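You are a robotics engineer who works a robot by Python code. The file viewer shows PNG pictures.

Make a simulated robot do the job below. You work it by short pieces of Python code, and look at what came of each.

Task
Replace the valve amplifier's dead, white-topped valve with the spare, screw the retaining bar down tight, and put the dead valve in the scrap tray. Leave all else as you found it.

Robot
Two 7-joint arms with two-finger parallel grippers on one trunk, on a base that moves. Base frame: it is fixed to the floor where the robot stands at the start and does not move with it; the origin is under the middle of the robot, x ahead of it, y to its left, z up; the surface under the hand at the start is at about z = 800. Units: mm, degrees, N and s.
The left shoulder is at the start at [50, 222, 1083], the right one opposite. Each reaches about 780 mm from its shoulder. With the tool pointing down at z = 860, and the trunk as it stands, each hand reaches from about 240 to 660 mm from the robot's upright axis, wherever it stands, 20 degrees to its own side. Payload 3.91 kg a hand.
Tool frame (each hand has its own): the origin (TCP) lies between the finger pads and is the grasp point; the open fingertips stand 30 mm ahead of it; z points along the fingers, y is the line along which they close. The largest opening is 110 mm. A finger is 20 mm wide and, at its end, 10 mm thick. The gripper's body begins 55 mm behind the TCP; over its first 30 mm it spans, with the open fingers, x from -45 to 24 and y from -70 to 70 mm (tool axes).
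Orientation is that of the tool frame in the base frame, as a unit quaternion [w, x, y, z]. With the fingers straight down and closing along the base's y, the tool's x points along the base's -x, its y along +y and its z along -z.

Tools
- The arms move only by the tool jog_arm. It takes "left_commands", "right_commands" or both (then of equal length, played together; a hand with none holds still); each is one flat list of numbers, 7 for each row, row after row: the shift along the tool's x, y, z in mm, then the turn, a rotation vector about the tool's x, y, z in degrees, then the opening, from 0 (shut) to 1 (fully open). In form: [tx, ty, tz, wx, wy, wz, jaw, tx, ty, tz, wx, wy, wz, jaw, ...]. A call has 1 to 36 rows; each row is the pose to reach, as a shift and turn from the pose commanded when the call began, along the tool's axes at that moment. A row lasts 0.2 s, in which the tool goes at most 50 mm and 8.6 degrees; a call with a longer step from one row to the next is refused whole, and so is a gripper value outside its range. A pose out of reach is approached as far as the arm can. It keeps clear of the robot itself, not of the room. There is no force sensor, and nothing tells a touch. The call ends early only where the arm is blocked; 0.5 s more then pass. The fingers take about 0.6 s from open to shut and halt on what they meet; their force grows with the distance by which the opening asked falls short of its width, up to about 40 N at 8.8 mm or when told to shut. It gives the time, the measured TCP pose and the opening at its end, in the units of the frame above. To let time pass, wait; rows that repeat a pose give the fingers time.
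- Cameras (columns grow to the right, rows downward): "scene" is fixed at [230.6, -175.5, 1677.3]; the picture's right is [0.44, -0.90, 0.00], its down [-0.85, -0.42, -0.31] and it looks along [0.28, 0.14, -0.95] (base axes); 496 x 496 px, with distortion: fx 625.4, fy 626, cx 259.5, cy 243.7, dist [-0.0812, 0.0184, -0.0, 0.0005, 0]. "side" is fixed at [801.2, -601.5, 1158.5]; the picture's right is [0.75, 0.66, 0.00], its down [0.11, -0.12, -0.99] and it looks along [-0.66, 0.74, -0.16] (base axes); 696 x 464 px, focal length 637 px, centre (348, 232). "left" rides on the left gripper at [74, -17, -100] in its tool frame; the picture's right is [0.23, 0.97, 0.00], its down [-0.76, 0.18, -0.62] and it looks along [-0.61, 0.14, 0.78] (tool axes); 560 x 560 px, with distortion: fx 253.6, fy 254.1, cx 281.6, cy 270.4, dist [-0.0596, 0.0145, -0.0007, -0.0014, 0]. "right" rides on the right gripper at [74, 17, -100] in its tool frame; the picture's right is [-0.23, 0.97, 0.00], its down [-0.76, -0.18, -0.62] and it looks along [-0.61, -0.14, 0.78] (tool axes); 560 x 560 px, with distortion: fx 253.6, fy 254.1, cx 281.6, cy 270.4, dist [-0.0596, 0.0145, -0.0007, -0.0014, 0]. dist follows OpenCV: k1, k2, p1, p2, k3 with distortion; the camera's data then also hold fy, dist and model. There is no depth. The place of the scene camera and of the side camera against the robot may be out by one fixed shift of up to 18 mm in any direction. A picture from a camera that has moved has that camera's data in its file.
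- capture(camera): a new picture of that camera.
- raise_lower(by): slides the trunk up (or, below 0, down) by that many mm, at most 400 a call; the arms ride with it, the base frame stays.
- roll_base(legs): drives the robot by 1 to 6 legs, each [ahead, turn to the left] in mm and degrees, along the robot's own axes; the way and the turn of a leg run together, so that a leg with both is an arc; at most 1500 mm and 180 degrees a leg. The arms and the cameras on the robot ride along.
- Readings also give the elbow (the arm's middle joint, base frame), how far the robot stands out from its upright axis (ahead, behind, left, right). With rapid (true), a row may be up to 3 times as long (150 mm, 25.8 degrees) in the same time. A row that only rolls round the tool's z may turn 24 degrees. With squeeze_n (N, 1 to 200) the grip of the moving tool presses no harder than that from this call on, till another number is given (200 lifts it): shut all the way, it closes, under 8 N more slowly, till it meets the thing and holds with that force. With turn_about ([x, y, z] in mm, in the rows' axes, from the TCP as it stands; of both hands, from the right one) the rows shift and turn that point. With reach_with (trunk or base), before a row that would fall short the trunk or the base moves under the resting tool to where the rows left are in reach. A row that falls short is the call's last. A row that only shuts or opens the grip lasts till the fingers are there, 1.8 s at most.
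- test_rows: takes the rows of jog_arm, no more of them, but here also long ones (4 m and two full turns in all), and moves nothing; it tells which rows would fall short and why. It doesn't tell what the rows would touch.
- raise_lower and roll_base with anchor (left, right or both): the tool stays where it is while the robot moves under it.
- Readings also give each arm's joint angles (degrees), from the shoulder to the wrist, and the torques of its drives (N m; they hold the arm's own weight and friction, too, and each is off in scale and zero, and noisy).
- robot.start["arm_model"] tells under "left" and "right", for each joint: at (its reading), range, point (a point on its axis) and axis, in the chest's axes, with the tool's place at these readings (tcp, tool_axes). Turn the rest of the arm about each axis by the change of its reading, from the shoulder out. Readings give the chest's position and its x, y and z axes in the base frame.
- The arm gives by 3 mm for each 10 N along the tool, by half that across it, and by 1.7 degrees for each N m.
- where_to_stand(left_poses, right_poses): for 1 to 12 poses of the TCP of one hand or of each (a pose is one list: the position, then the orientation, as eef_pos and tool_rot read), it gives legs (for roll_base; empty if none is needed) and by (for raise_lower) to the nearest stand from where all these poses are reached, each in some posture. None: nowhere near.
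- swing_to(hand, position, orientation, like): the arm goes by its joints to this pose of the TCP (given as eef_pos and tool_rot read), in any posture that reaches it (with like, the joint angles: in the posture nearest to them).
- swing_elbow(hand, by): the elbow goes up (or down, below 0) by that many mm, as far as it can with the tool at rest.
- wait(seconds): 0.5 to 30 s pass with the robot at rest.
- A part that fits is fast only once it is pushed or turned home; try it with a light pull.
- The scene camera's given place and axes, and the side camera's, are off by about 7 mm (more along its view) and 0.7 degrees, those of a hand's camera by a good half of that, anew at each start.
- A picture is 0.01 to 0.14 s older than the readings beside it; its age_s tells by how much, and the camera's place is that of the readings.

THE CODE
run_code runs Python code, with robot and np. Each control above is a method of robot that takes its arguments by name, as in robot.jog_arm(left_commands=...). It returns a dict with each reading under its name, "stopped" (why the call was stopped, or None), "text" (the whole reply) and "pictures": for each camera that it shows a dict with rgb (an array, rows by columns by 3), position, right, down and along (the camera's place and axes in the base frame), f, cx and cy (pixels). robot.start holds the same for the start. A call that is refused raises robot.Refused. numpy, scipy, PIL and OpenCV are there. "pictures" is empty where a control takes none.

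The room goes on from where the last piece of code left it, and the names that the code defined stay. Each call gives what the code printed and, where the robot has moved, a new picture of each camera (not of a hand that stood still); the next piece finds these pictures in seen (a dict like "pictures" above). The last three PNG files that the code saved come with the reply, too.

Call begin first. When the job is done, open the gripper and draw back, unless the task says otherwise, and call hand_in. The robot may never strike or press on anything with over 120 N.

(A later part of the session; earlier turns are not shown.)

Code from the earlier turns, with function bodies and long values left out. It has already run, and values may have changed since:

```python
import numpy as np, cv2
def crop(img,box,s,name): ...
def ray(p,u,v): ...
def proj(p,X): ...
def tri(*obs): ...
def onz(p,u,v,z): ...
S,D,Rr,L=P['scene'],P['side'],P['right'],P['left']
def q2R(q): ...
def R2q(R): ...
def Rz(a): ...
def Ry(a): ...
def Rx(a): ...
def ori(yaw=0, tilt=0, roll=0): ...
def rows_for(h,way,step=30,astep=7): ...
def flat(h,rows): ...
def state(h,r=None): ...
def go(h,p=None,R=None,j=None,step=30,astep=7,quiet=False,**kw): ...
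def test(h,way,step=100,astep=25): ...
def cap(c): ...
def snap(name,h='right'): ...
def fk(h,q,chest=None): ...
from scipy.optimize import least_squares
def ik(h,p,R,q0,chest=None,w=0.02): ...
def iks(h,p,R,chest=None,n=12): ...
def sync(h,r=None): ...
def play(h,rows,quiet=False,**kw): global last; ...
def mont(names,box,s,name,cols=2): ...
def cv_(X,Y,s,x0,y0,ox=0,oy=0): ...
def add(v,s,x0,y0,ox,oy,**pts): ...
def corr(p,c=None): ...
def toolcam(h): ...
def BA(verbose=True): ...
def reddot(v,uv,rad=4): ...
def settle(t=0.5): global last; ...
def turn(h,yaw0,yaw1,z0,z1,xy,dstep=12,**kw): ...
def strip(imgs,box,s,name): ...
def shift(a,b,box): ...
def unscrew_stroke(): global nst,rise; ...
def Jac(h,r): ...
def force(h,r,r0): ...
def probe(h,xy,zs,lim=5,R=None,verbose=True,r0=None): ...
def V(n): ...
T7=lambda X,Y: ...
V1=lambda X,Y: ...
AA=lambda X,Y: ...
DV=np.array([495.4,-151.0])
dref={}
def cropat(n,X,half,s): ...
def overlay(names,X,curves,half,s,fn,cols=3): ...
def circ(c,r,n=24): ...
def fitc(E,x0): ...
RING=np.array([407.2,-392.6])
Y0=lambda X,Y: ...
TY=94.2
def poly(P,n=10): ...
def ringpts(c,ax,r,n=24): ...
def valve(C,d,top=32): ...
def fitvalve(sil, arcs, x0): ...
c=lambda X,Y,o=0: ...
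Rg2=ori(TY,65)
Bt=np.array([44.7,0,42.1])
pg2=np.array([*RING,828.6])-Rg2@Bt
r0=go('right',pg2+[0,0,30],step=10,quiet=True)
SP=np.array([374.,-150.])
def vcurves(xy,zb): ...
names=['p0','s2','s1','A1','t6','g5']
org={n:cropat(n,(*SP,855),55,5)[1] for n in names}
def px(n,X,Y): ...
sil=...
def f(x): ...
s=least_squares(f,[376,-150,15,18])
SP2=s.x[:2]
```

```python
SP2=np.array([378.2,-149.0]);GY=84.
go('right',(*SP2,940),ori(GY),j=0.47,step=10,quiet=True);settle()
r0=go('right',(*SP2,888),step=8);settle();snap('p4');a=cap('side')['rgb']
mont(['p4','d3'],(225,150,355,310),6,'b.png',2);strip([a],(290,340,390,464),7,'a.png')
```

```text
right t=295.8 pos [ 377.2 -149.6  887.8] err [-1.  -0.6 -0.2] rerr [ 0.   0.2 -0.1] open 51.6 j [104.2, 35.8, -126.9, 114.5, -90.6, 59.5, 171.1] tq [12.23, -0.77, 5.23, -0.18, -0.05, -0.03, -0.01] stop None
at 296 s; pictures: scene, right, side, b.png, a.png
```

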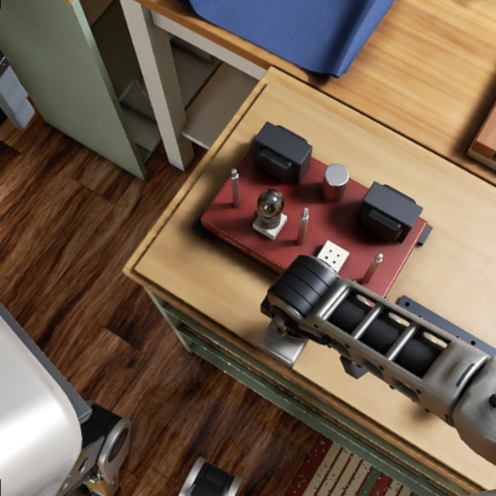

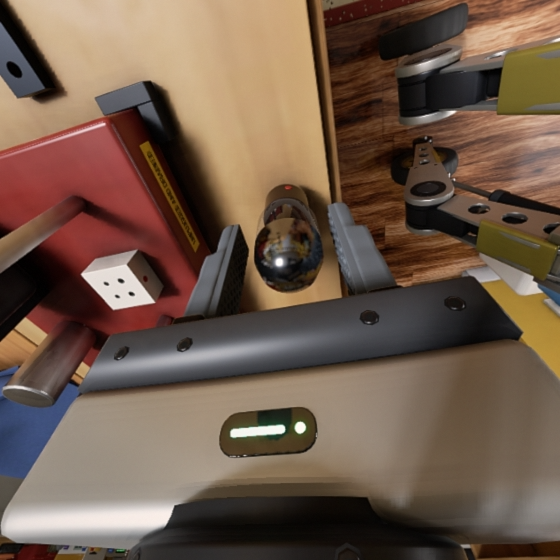

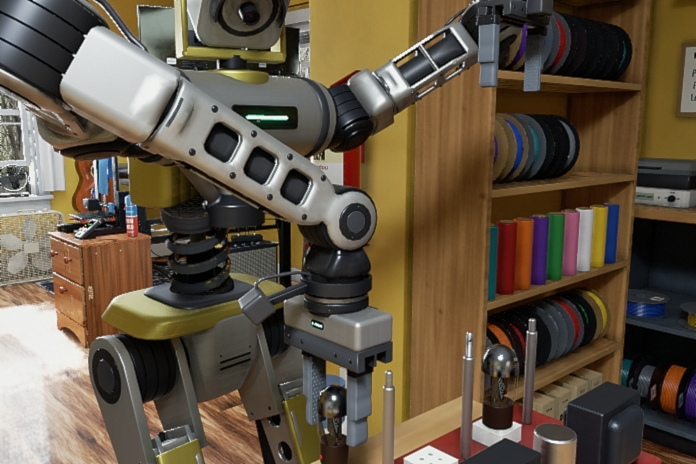

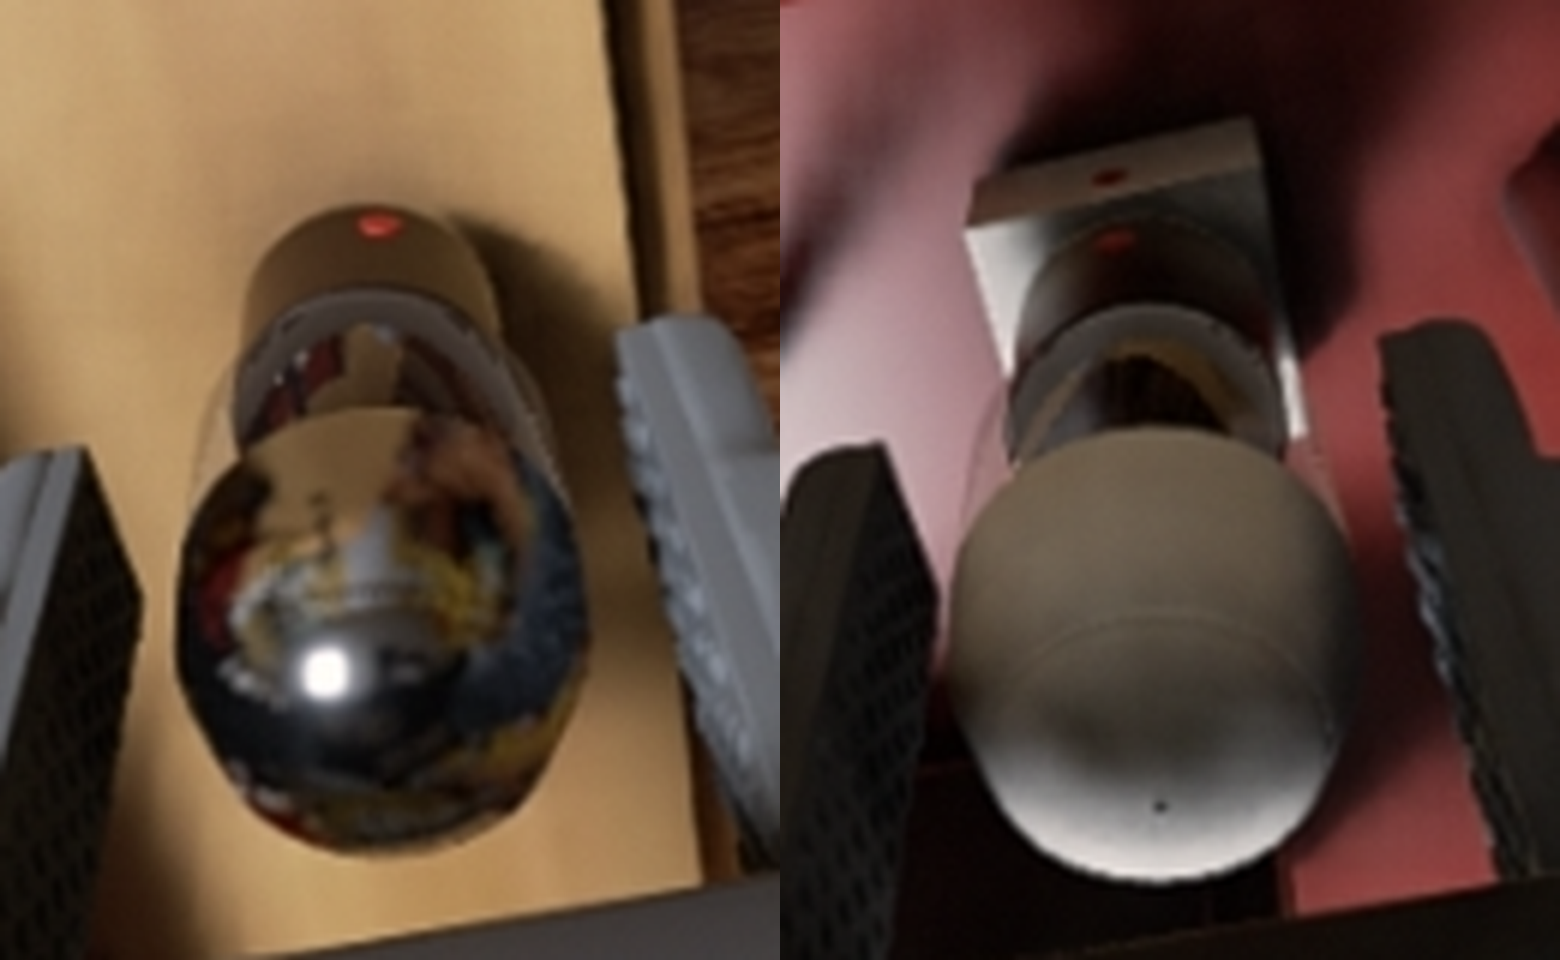

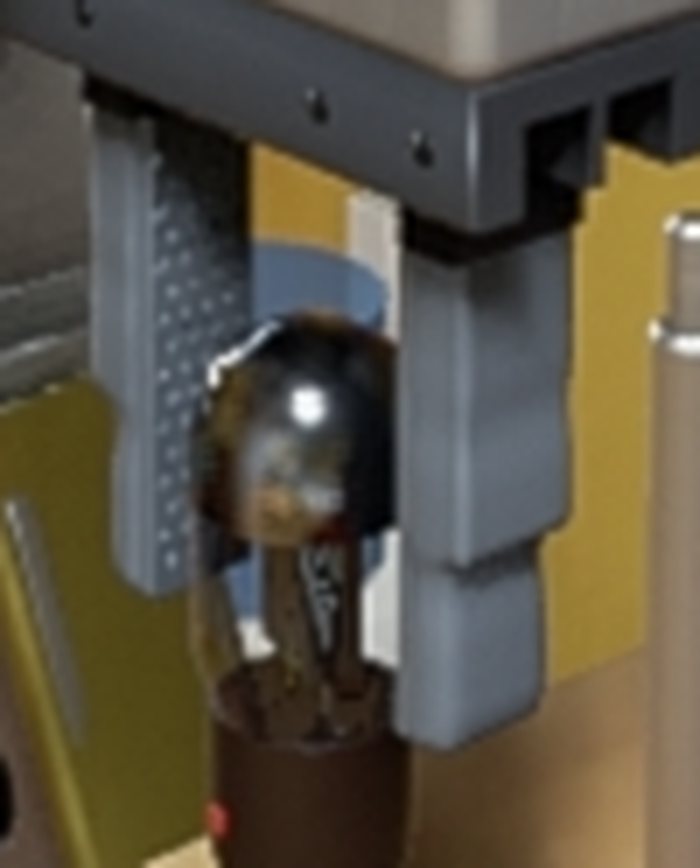

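```python
SP2=np.array([377.6,-149.5])
r0=go('right',(*SP2,886.3));settle();snap('p5')
go('right',j=0.0,squeeze_n=6);snap('p6')
r=go('right',j=0.0,squeeze_n=18);settle();snap('p7')
r=go('right',(*SP2,900),step=5);print(force('right',r,r0).round(1));snap('p8')
mont(['p5','p6','p8','d960'],(245,170,330,305),5,'b.png',4)
```

```text
right t=297.0 pos [ 378. -151.  886.] err [ 0.4 -1.5 -0.3] rerr [ 0.   0.2 -0.1] open 51.6 j [101.8, 36.7, -125.5, 114.2, -92.5, 60.3, 171.2] tq [13.01, -0.73, 5.07, 0.13, 0.09, 0.05, -0.04] stop None
right t=299.0 pos [ 377.9 -150.8  886.4] err [ 0.3 -1.3  0.1] rerr [ 0.   0.2 -0.1] open 33.7 j [101.9, 36.7, -125.5, 114.2, -92.5, 60.4, 171.2] tq [12.42, -0.48, 5.03, -0.17, 0.04, 0.01, -0.06] stop None
right t=299.3 pos [ 377.9 -150.8  886.4] err [ 0.3 -1.3  0.1] rerr [ 0.   0.2 -0.1] open 33.8 j [101.9, 36.7, -125.5, 114.2, -92.5, 60.4, 171.2] tq [12.28, -0.49, 5.04, 0.03, 0.04, 0.02, -0.03] stop None
right t=300.7 pos [ 379.2 -150.4  900. ] err [ 1.6 -0.9  0. ] rerr [ 0.   0.2 -0.1] open 33.7 j [103.5, 37.3, -124.5, 115.0, -90.7, 61.9, 170.6] tq [12.53, -0.49, 5.44, -0.06, 0.1, 0.07, -0.08] stop None
[-0.   0.  -0.1]
at 301 s; pictures: scene, right, side, b.png
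```

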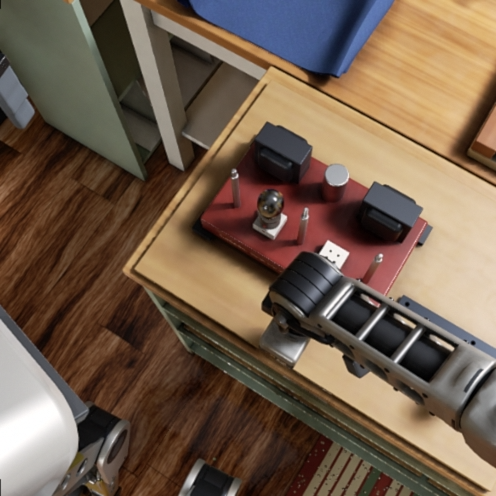

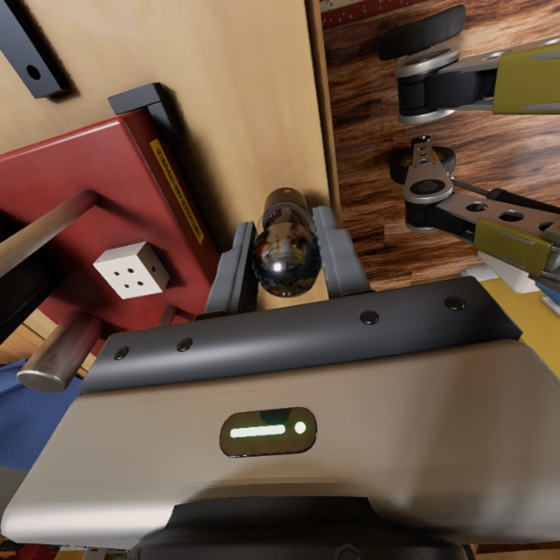

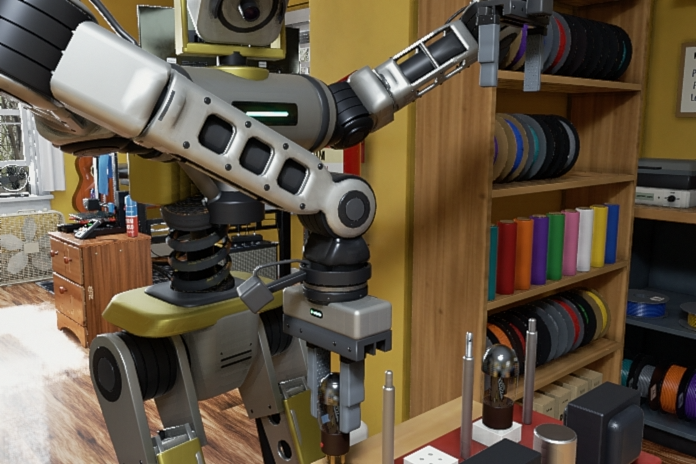

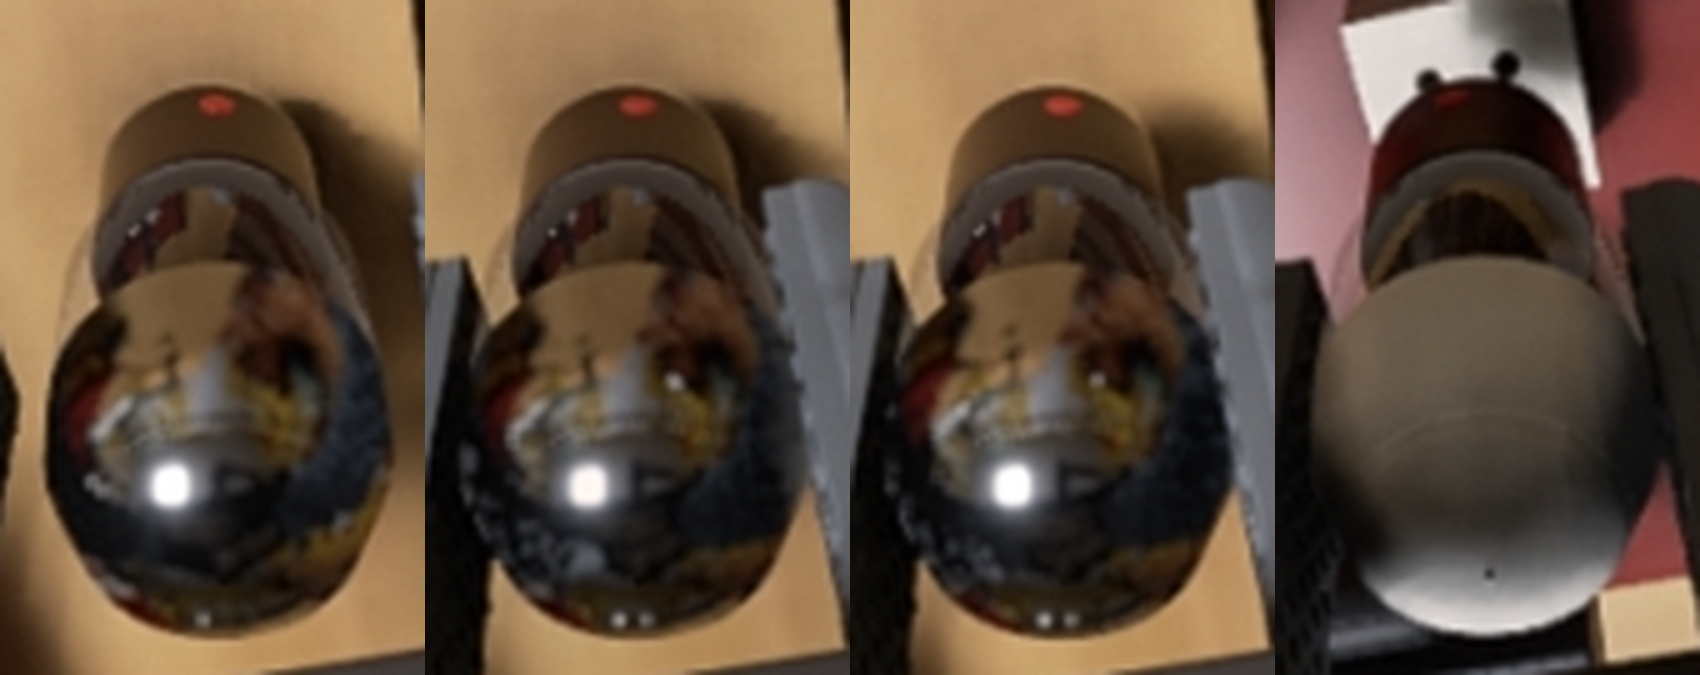

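```python
go('right',(*SP2,1000),step=20,quiet=True)
go('right',(400,-150,1070),step=20,quiet=True)
turn('right',GY,370.5,1070,1070,(400,-150),dstep=12,quiet=True)
IY=10.5;IP=DV+np.array([-0.8,0.0])
go('right',(*IP,1070),ori(IY),step=20,quiet=True)
go('right',(*IP,1000),step=15,quiet=True);settle();a=cap('side')['rgb'];snap('i1000')
r0=go('right',(*IP,960),step=8);settle();b=cap('side')['rgb'];snap('i960')
strip([dref[960],b],(400,395,465,464),11,'a.png');mont(['d960','i960'],(250,150,320,230),10,'b.png',2);strip([dref[1000],a],(400,300,470,410),8,'c.png')
```

```text
right t=313.1 pos [ 495.1 -150.3  959.6] err [ 0.5  0.7 -0.4] rerr [ 0.1  0.  -0.1] open 33.7 j [89.9, 33.6, -94.9, 87.2, -89.8, 85.0, -136.8] tq [14.93, 0.06, 6.35, -0.22, 0.02, -0.06, -0.02] stop None
at 314 s; pictures: scene, right, side, a.png, b.png, c.png
```

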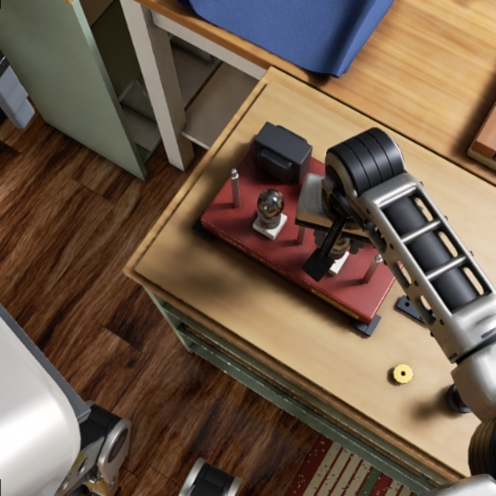

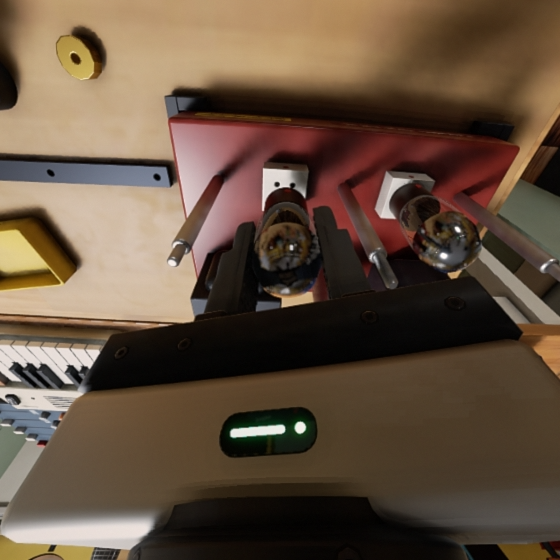

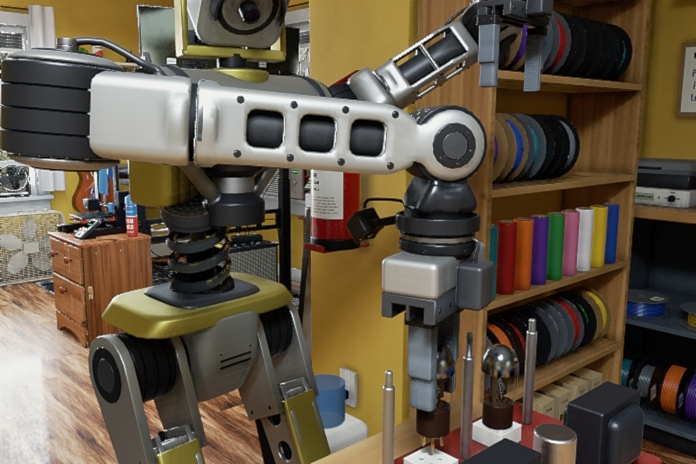

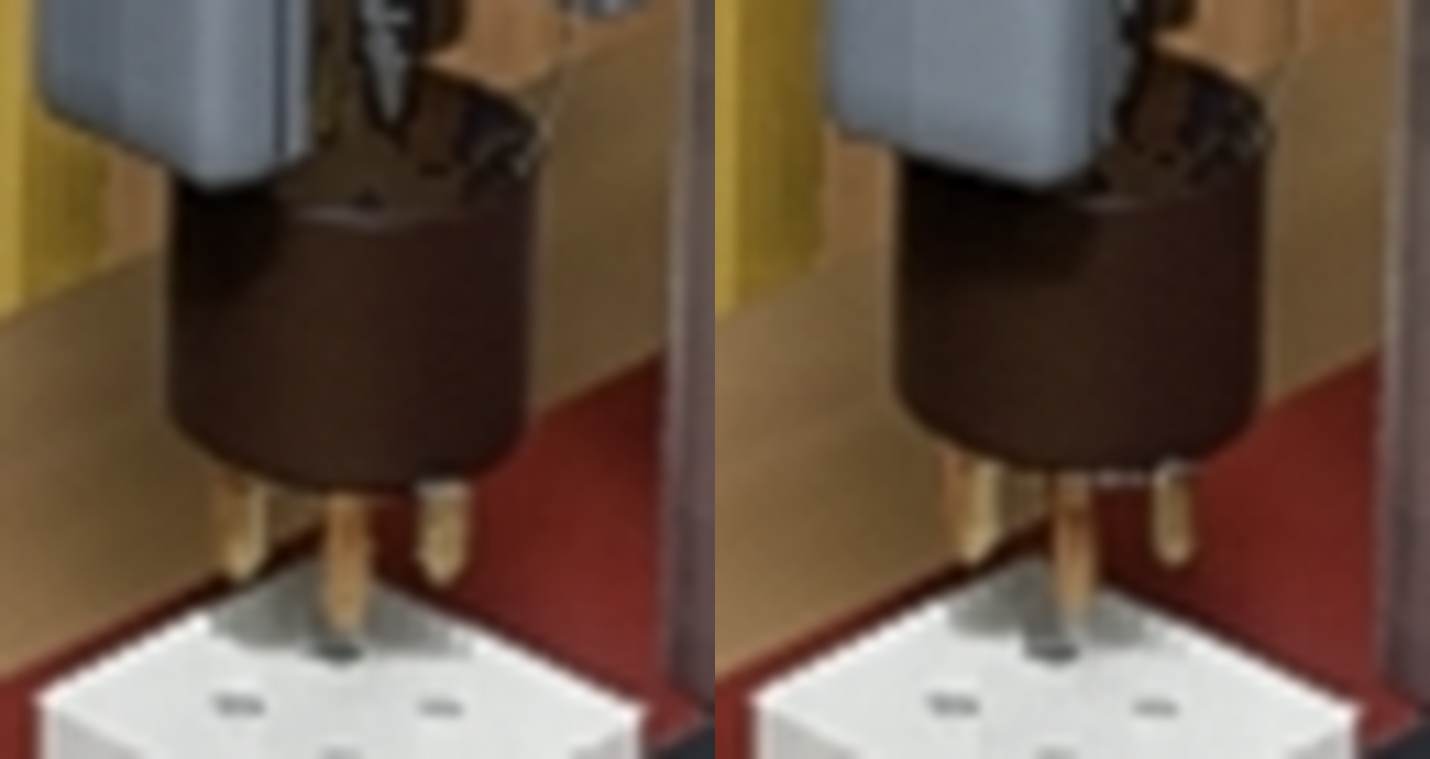

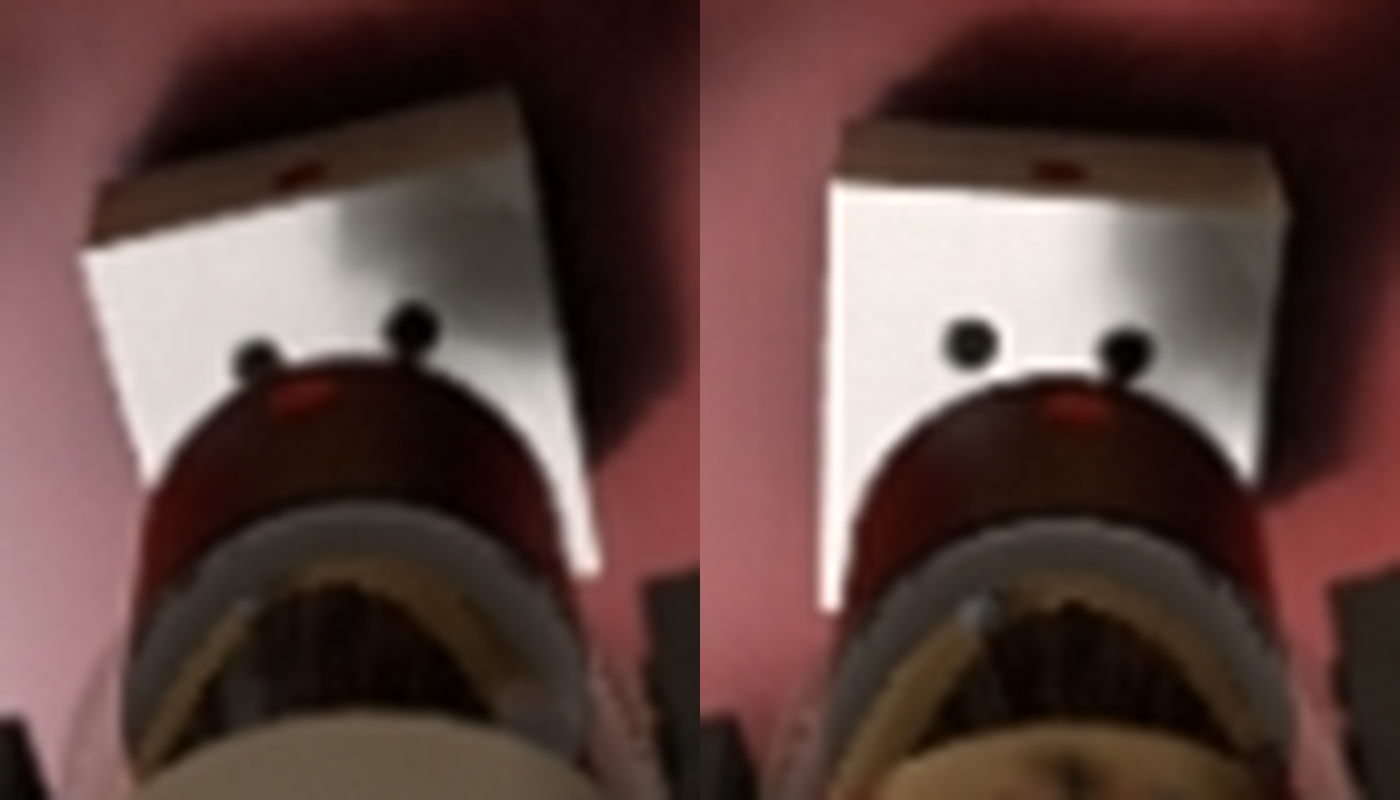

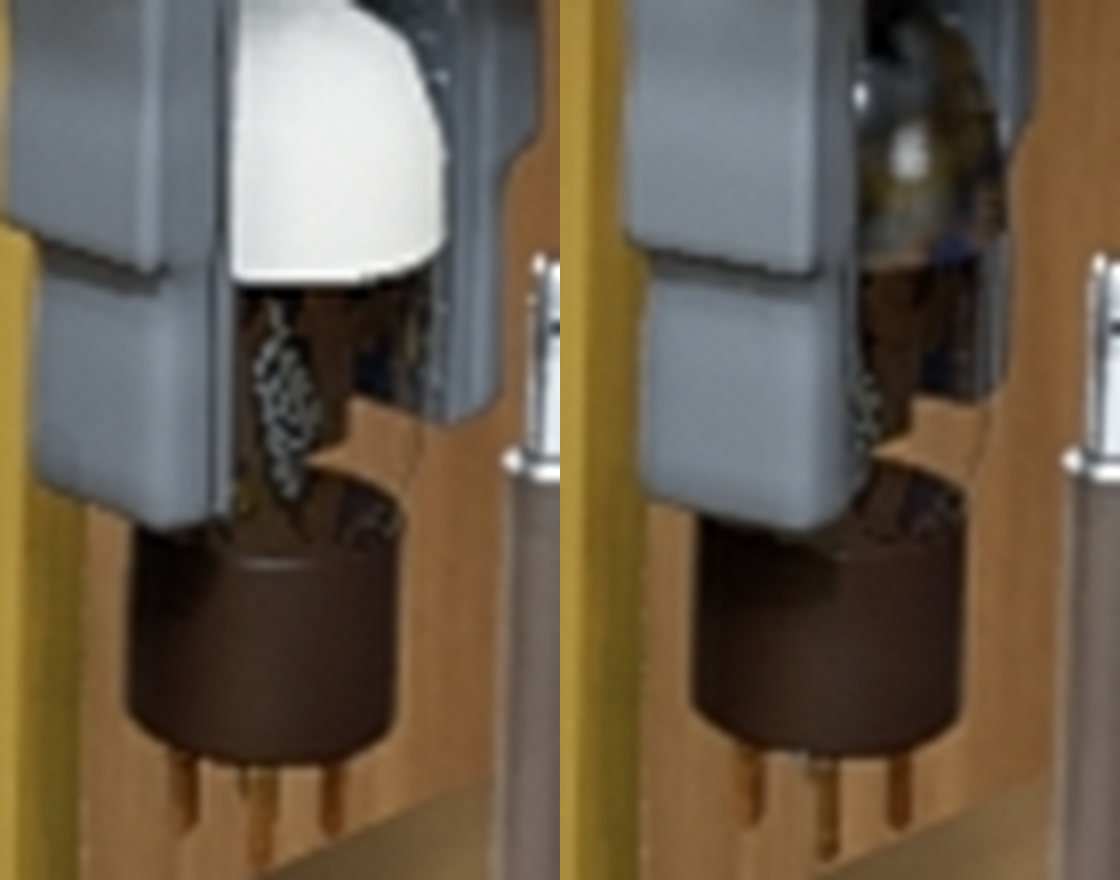

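```python
IP=IP+np.array([-0.8,-0.8])
r0=go('right',(*IP,950.5),step=4);settle();b=cap('side')['rgb'];snap('i951')
strip([dref[951],b],(400,405,465,464),11,'a.png');mont(['d951','i951'],(250,150,320,230),10,'b.png',2)
```

```text
right t=314.7 pos [ 494.3 -149.9  950.2] err [ 0.5  1.9 -0.3] rerr [ 0.2  0.  -0.2] open 33.7 j [89.9, 33.5, -96.7, 87.3, -89.6, 83.1, -136.7] tq [14.71, 0.33, 6.33, -0.11, -0.04, -0.08, -0.09] stop None
at 315 s; pictures: scene, right, side, a.png, b.png
```

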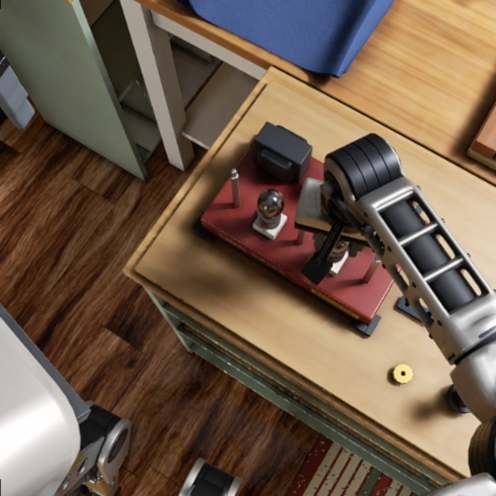

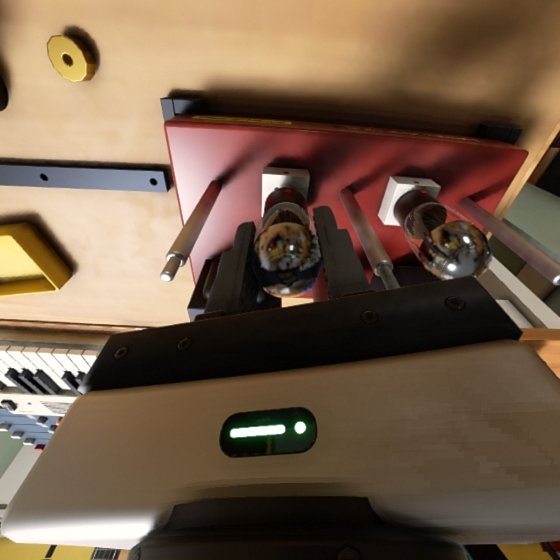

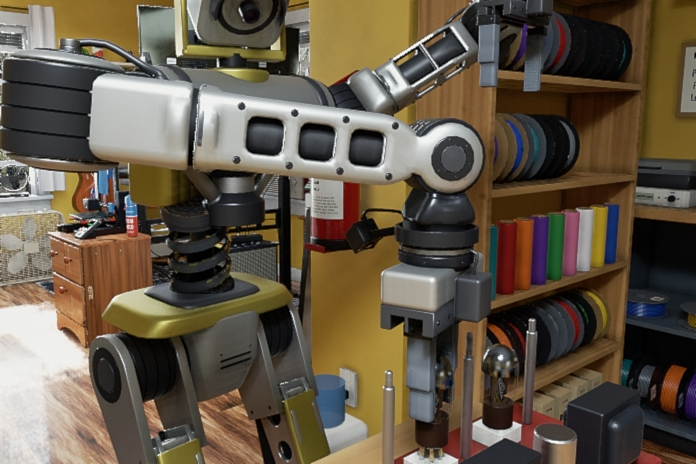

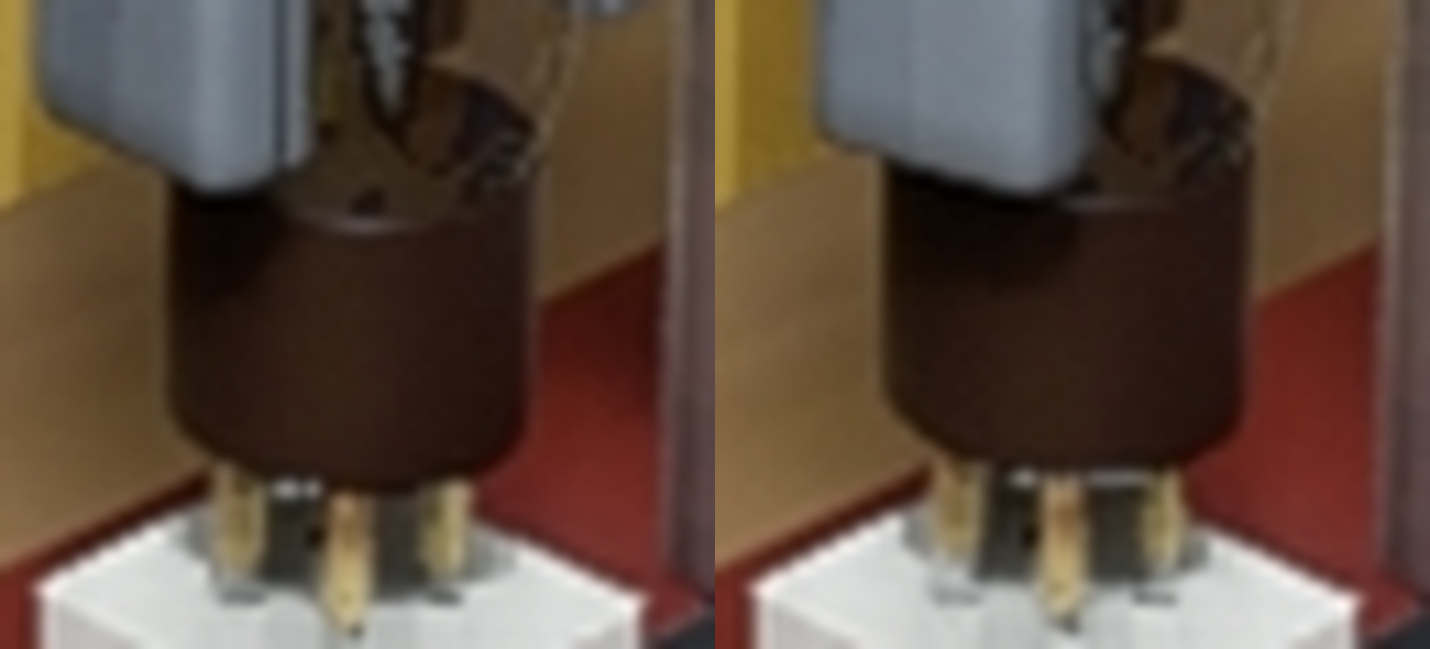

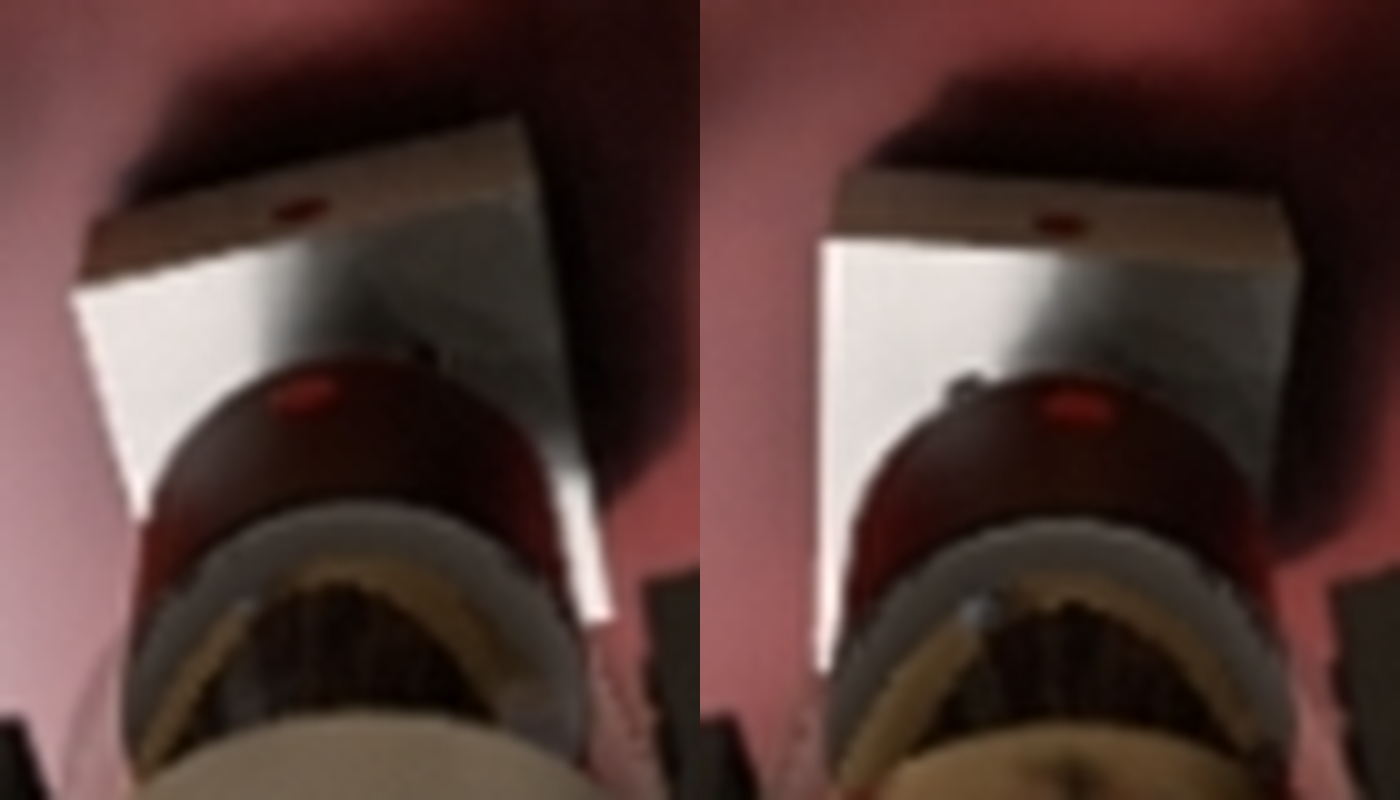

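```python
IP=IP+np.array([0.0,-0.5])
zt,F=probe('right',IP,[949.5,948.5,947.5,946.5,945.5,944.5,943,941.5],lim=4,r0=r0)
b=cap('side')['rgb'];snap('i2')
strip([b],(400,405,465,464),11,'a.png');mont(['d5','i2'],(250,150,320,230),10,'b.png',2)
```

```text
949.5 [ 494.2 -151.6  950.5] [ 0.8 -0.  -0.4] 33.7
948.5 [ 494.9 -151.4  948.7] [ 0.1 -0.3  0.1] 33.7
947.5 [ 492.9 -151.   947.2] [-0.  -0.3 -0. ] 33.7
946.5 [ 493.  -151.   947.2] [-0.1 -0.2  0.5] 33.7
945.5 [ 494.7 -152.1  945.8] [1.2 1.8 0.7] 33.7
944.5 [ 494.8 -152.   945.8] [1.3 1.8 2. ] 33.7
943 [ 493.5 -151.8  945.7] [1.7 2.9 4. ] 33.7
941.5 [ 493.3 -151.9  945.4] [1.5 3.2 5.3] 33.7
at 319 s; pictures: scene, right, side, a.png, b.png
```

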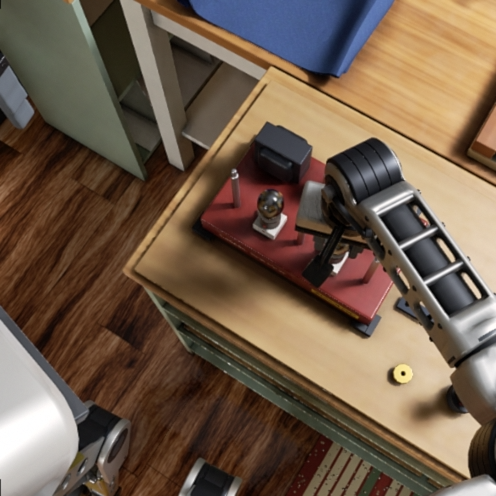

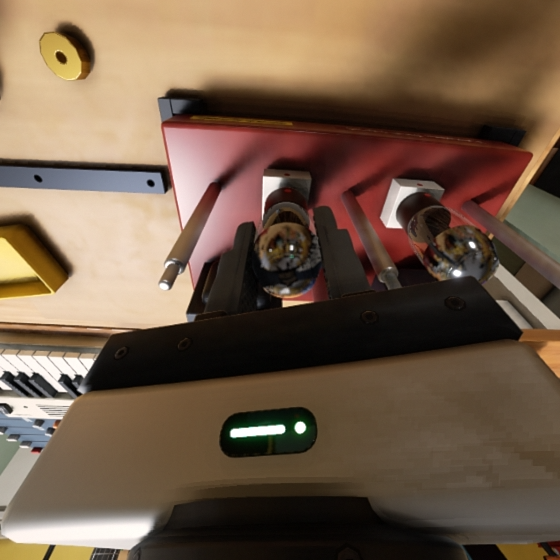

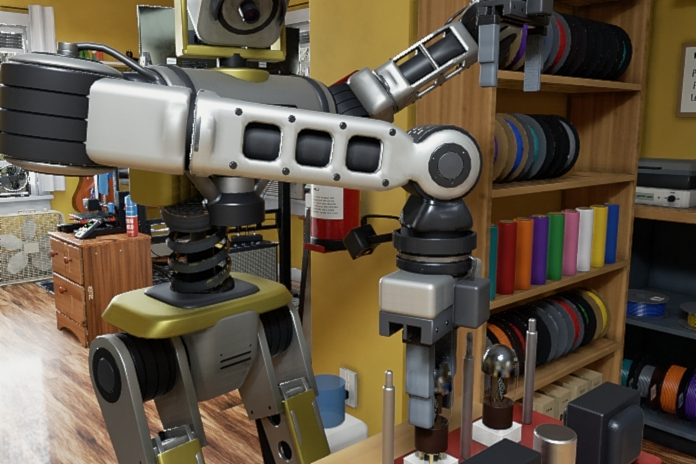

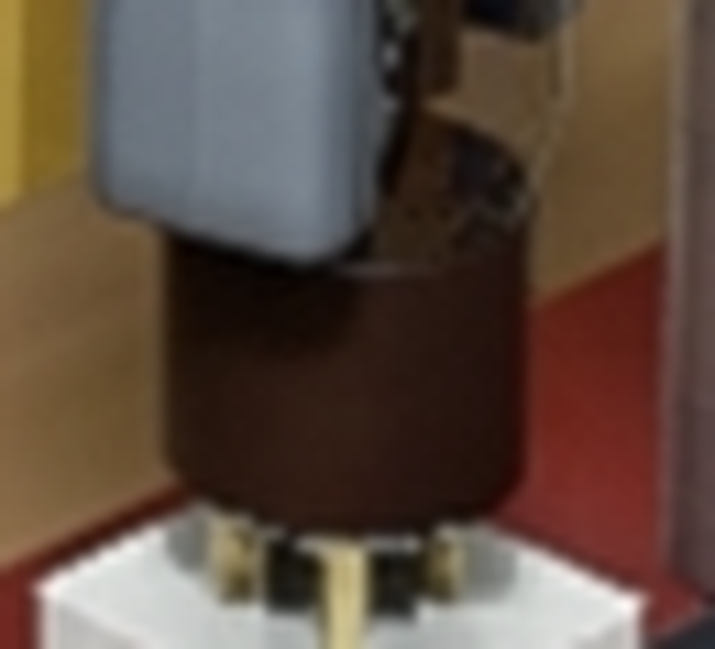

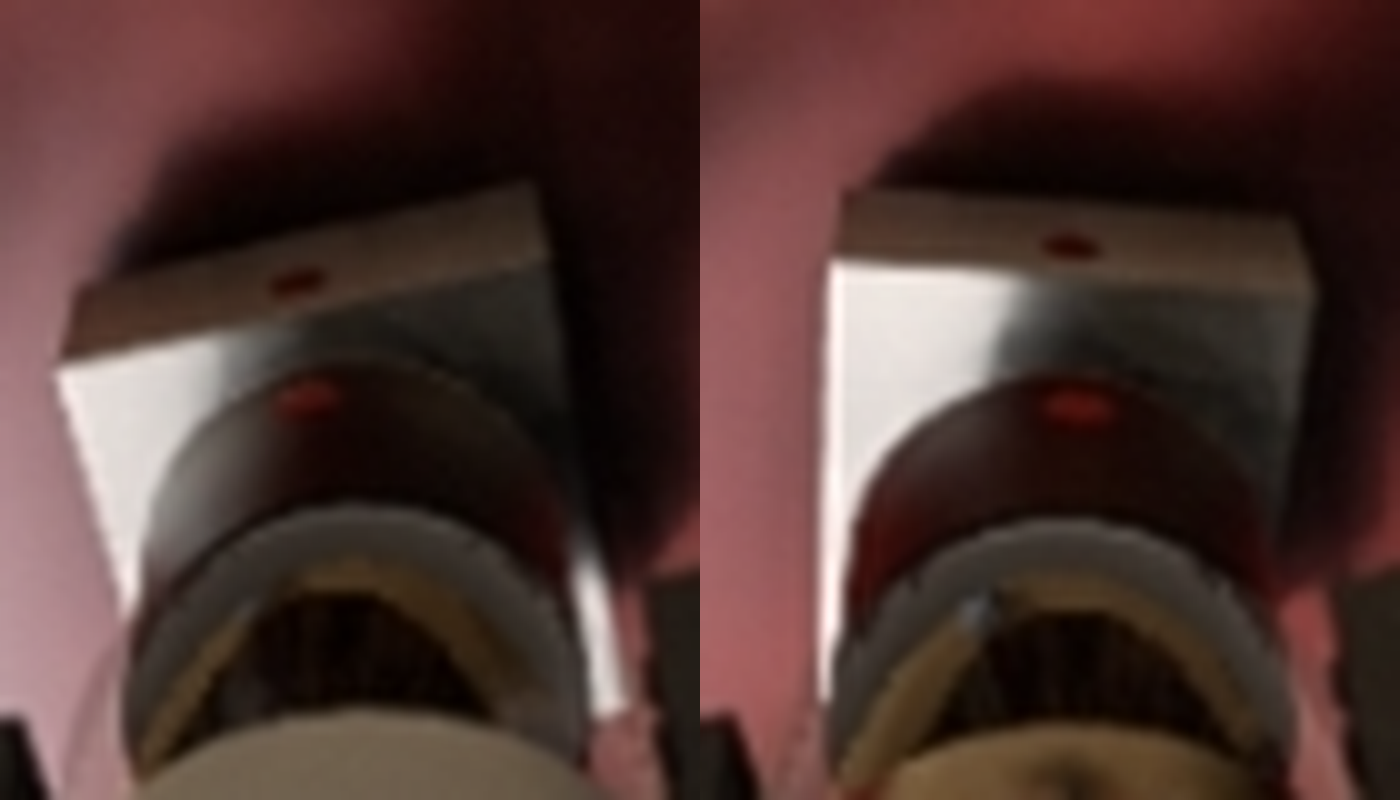

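```python
IP=IP+np.array([0.3,0.5])
zt,F=probe('right',IP,[941.5,940,938.5,937,935.5,934],lim=15,r0=r0)
b=cap('side')['rgb'];snap('i3')
strip([b],(400,405,465,464),11,'a.png');mont(['d4','i3'],(250,150,320,230),10,'b.png',2)
```

```text
941.5 [ 495.2 -151.   944.3] [0.8 1.3 5.3] 33.7
940 [ 494.1 -151.2  943.8] [1.1 2.2 6.5] 33.7
938.5 [ 494.  -150.5  941.3] [1.6 2.9 4.9] 33.7
937 [ 494.8 -152.1  939.6] [1.6 3.  6.6] 33.7
935.5 [ 494.7 -152.1  939.5] [ 0.4  2.3 10.1] 33.7
934 [ 495.  -151.9  939.4] [-0.9  1.5 11. ] 33.7
at 322 s; pictures: scene, right, side, a.png, b.png
```

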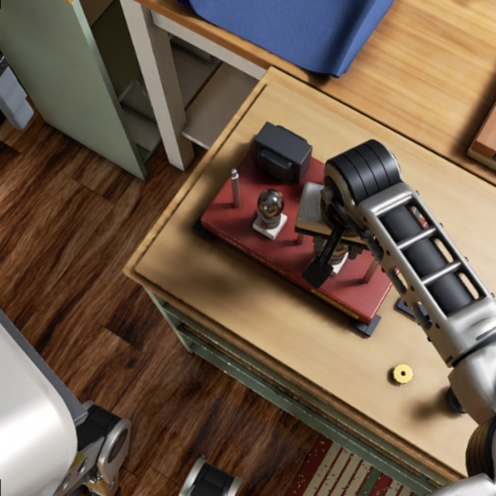

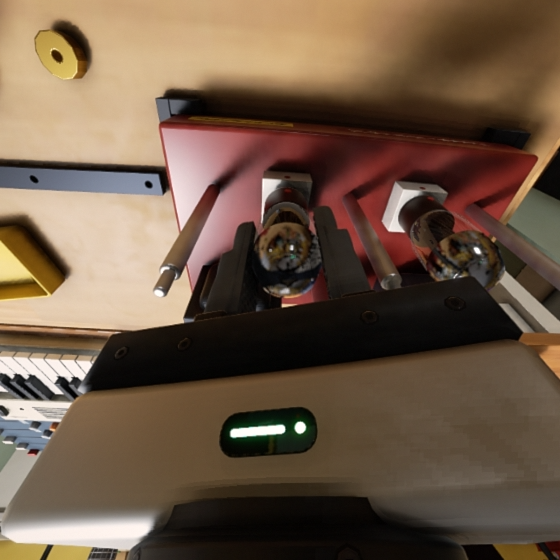

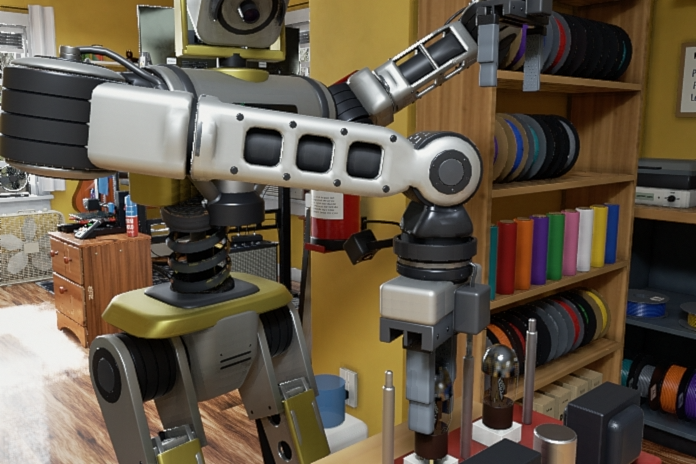

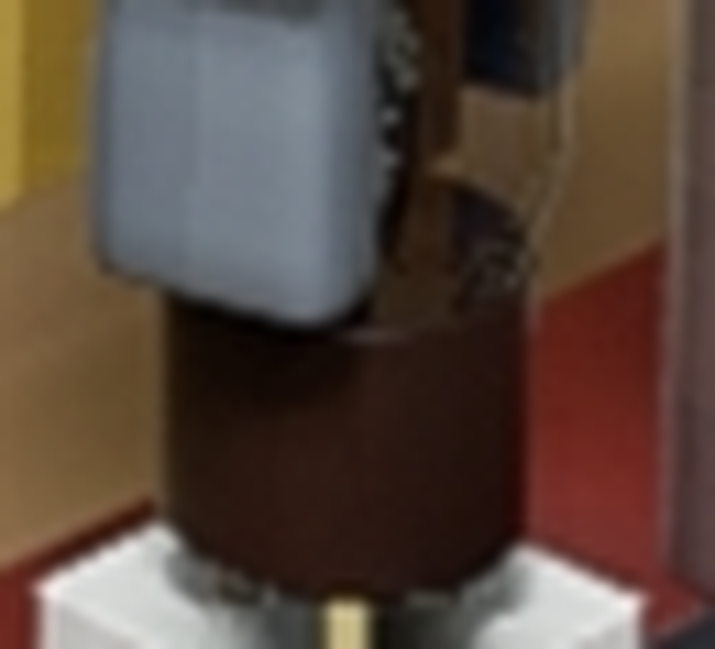

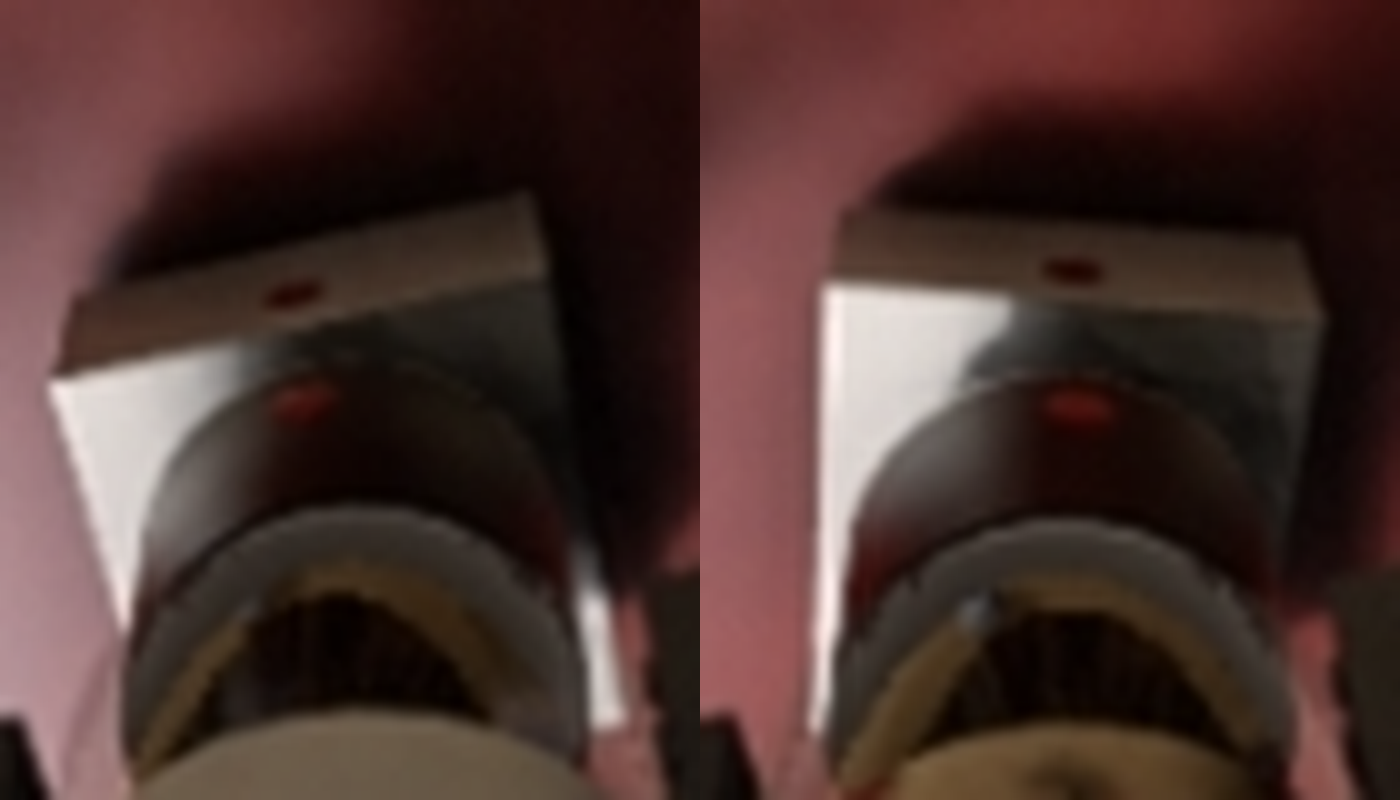

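```python
zt,F=probe('right',IP+[0,0.2],[932.5,931,929.5,928,926.5,925],lim=21,r0=r0)
b=cap('side')['rgb'];snap('i4')
strip([D['rgb'],b],(400,405,465,464),11,'a.png');mont(['d4','i4'],(250,150,320,310),6,'b.png',2)
```

```text
932.5 [ 494.1 -152.8  938.9] [ 0.1 -0.2 12.5] 33.7
931 [ 494.  -150.6  937.8] [-1.7  0.1 13.6] 33.7
929.5 [ 493.7 -151.3  937.3] [-0.4 -1.  15.3] 33.7
928 [ 494.4 -150.5  933.4] [-0.8 -1.1 11. ] 33.7
926.5 [ 494.4 -150.4  933. ] [-1.5 -1.5 14. ] 33.7
925 [ 494.5 -150.4  932.9] [-3.  -2.2 16.9] 33.7
at 325 s; pictures: scene, right, side, a.png, b.png
```

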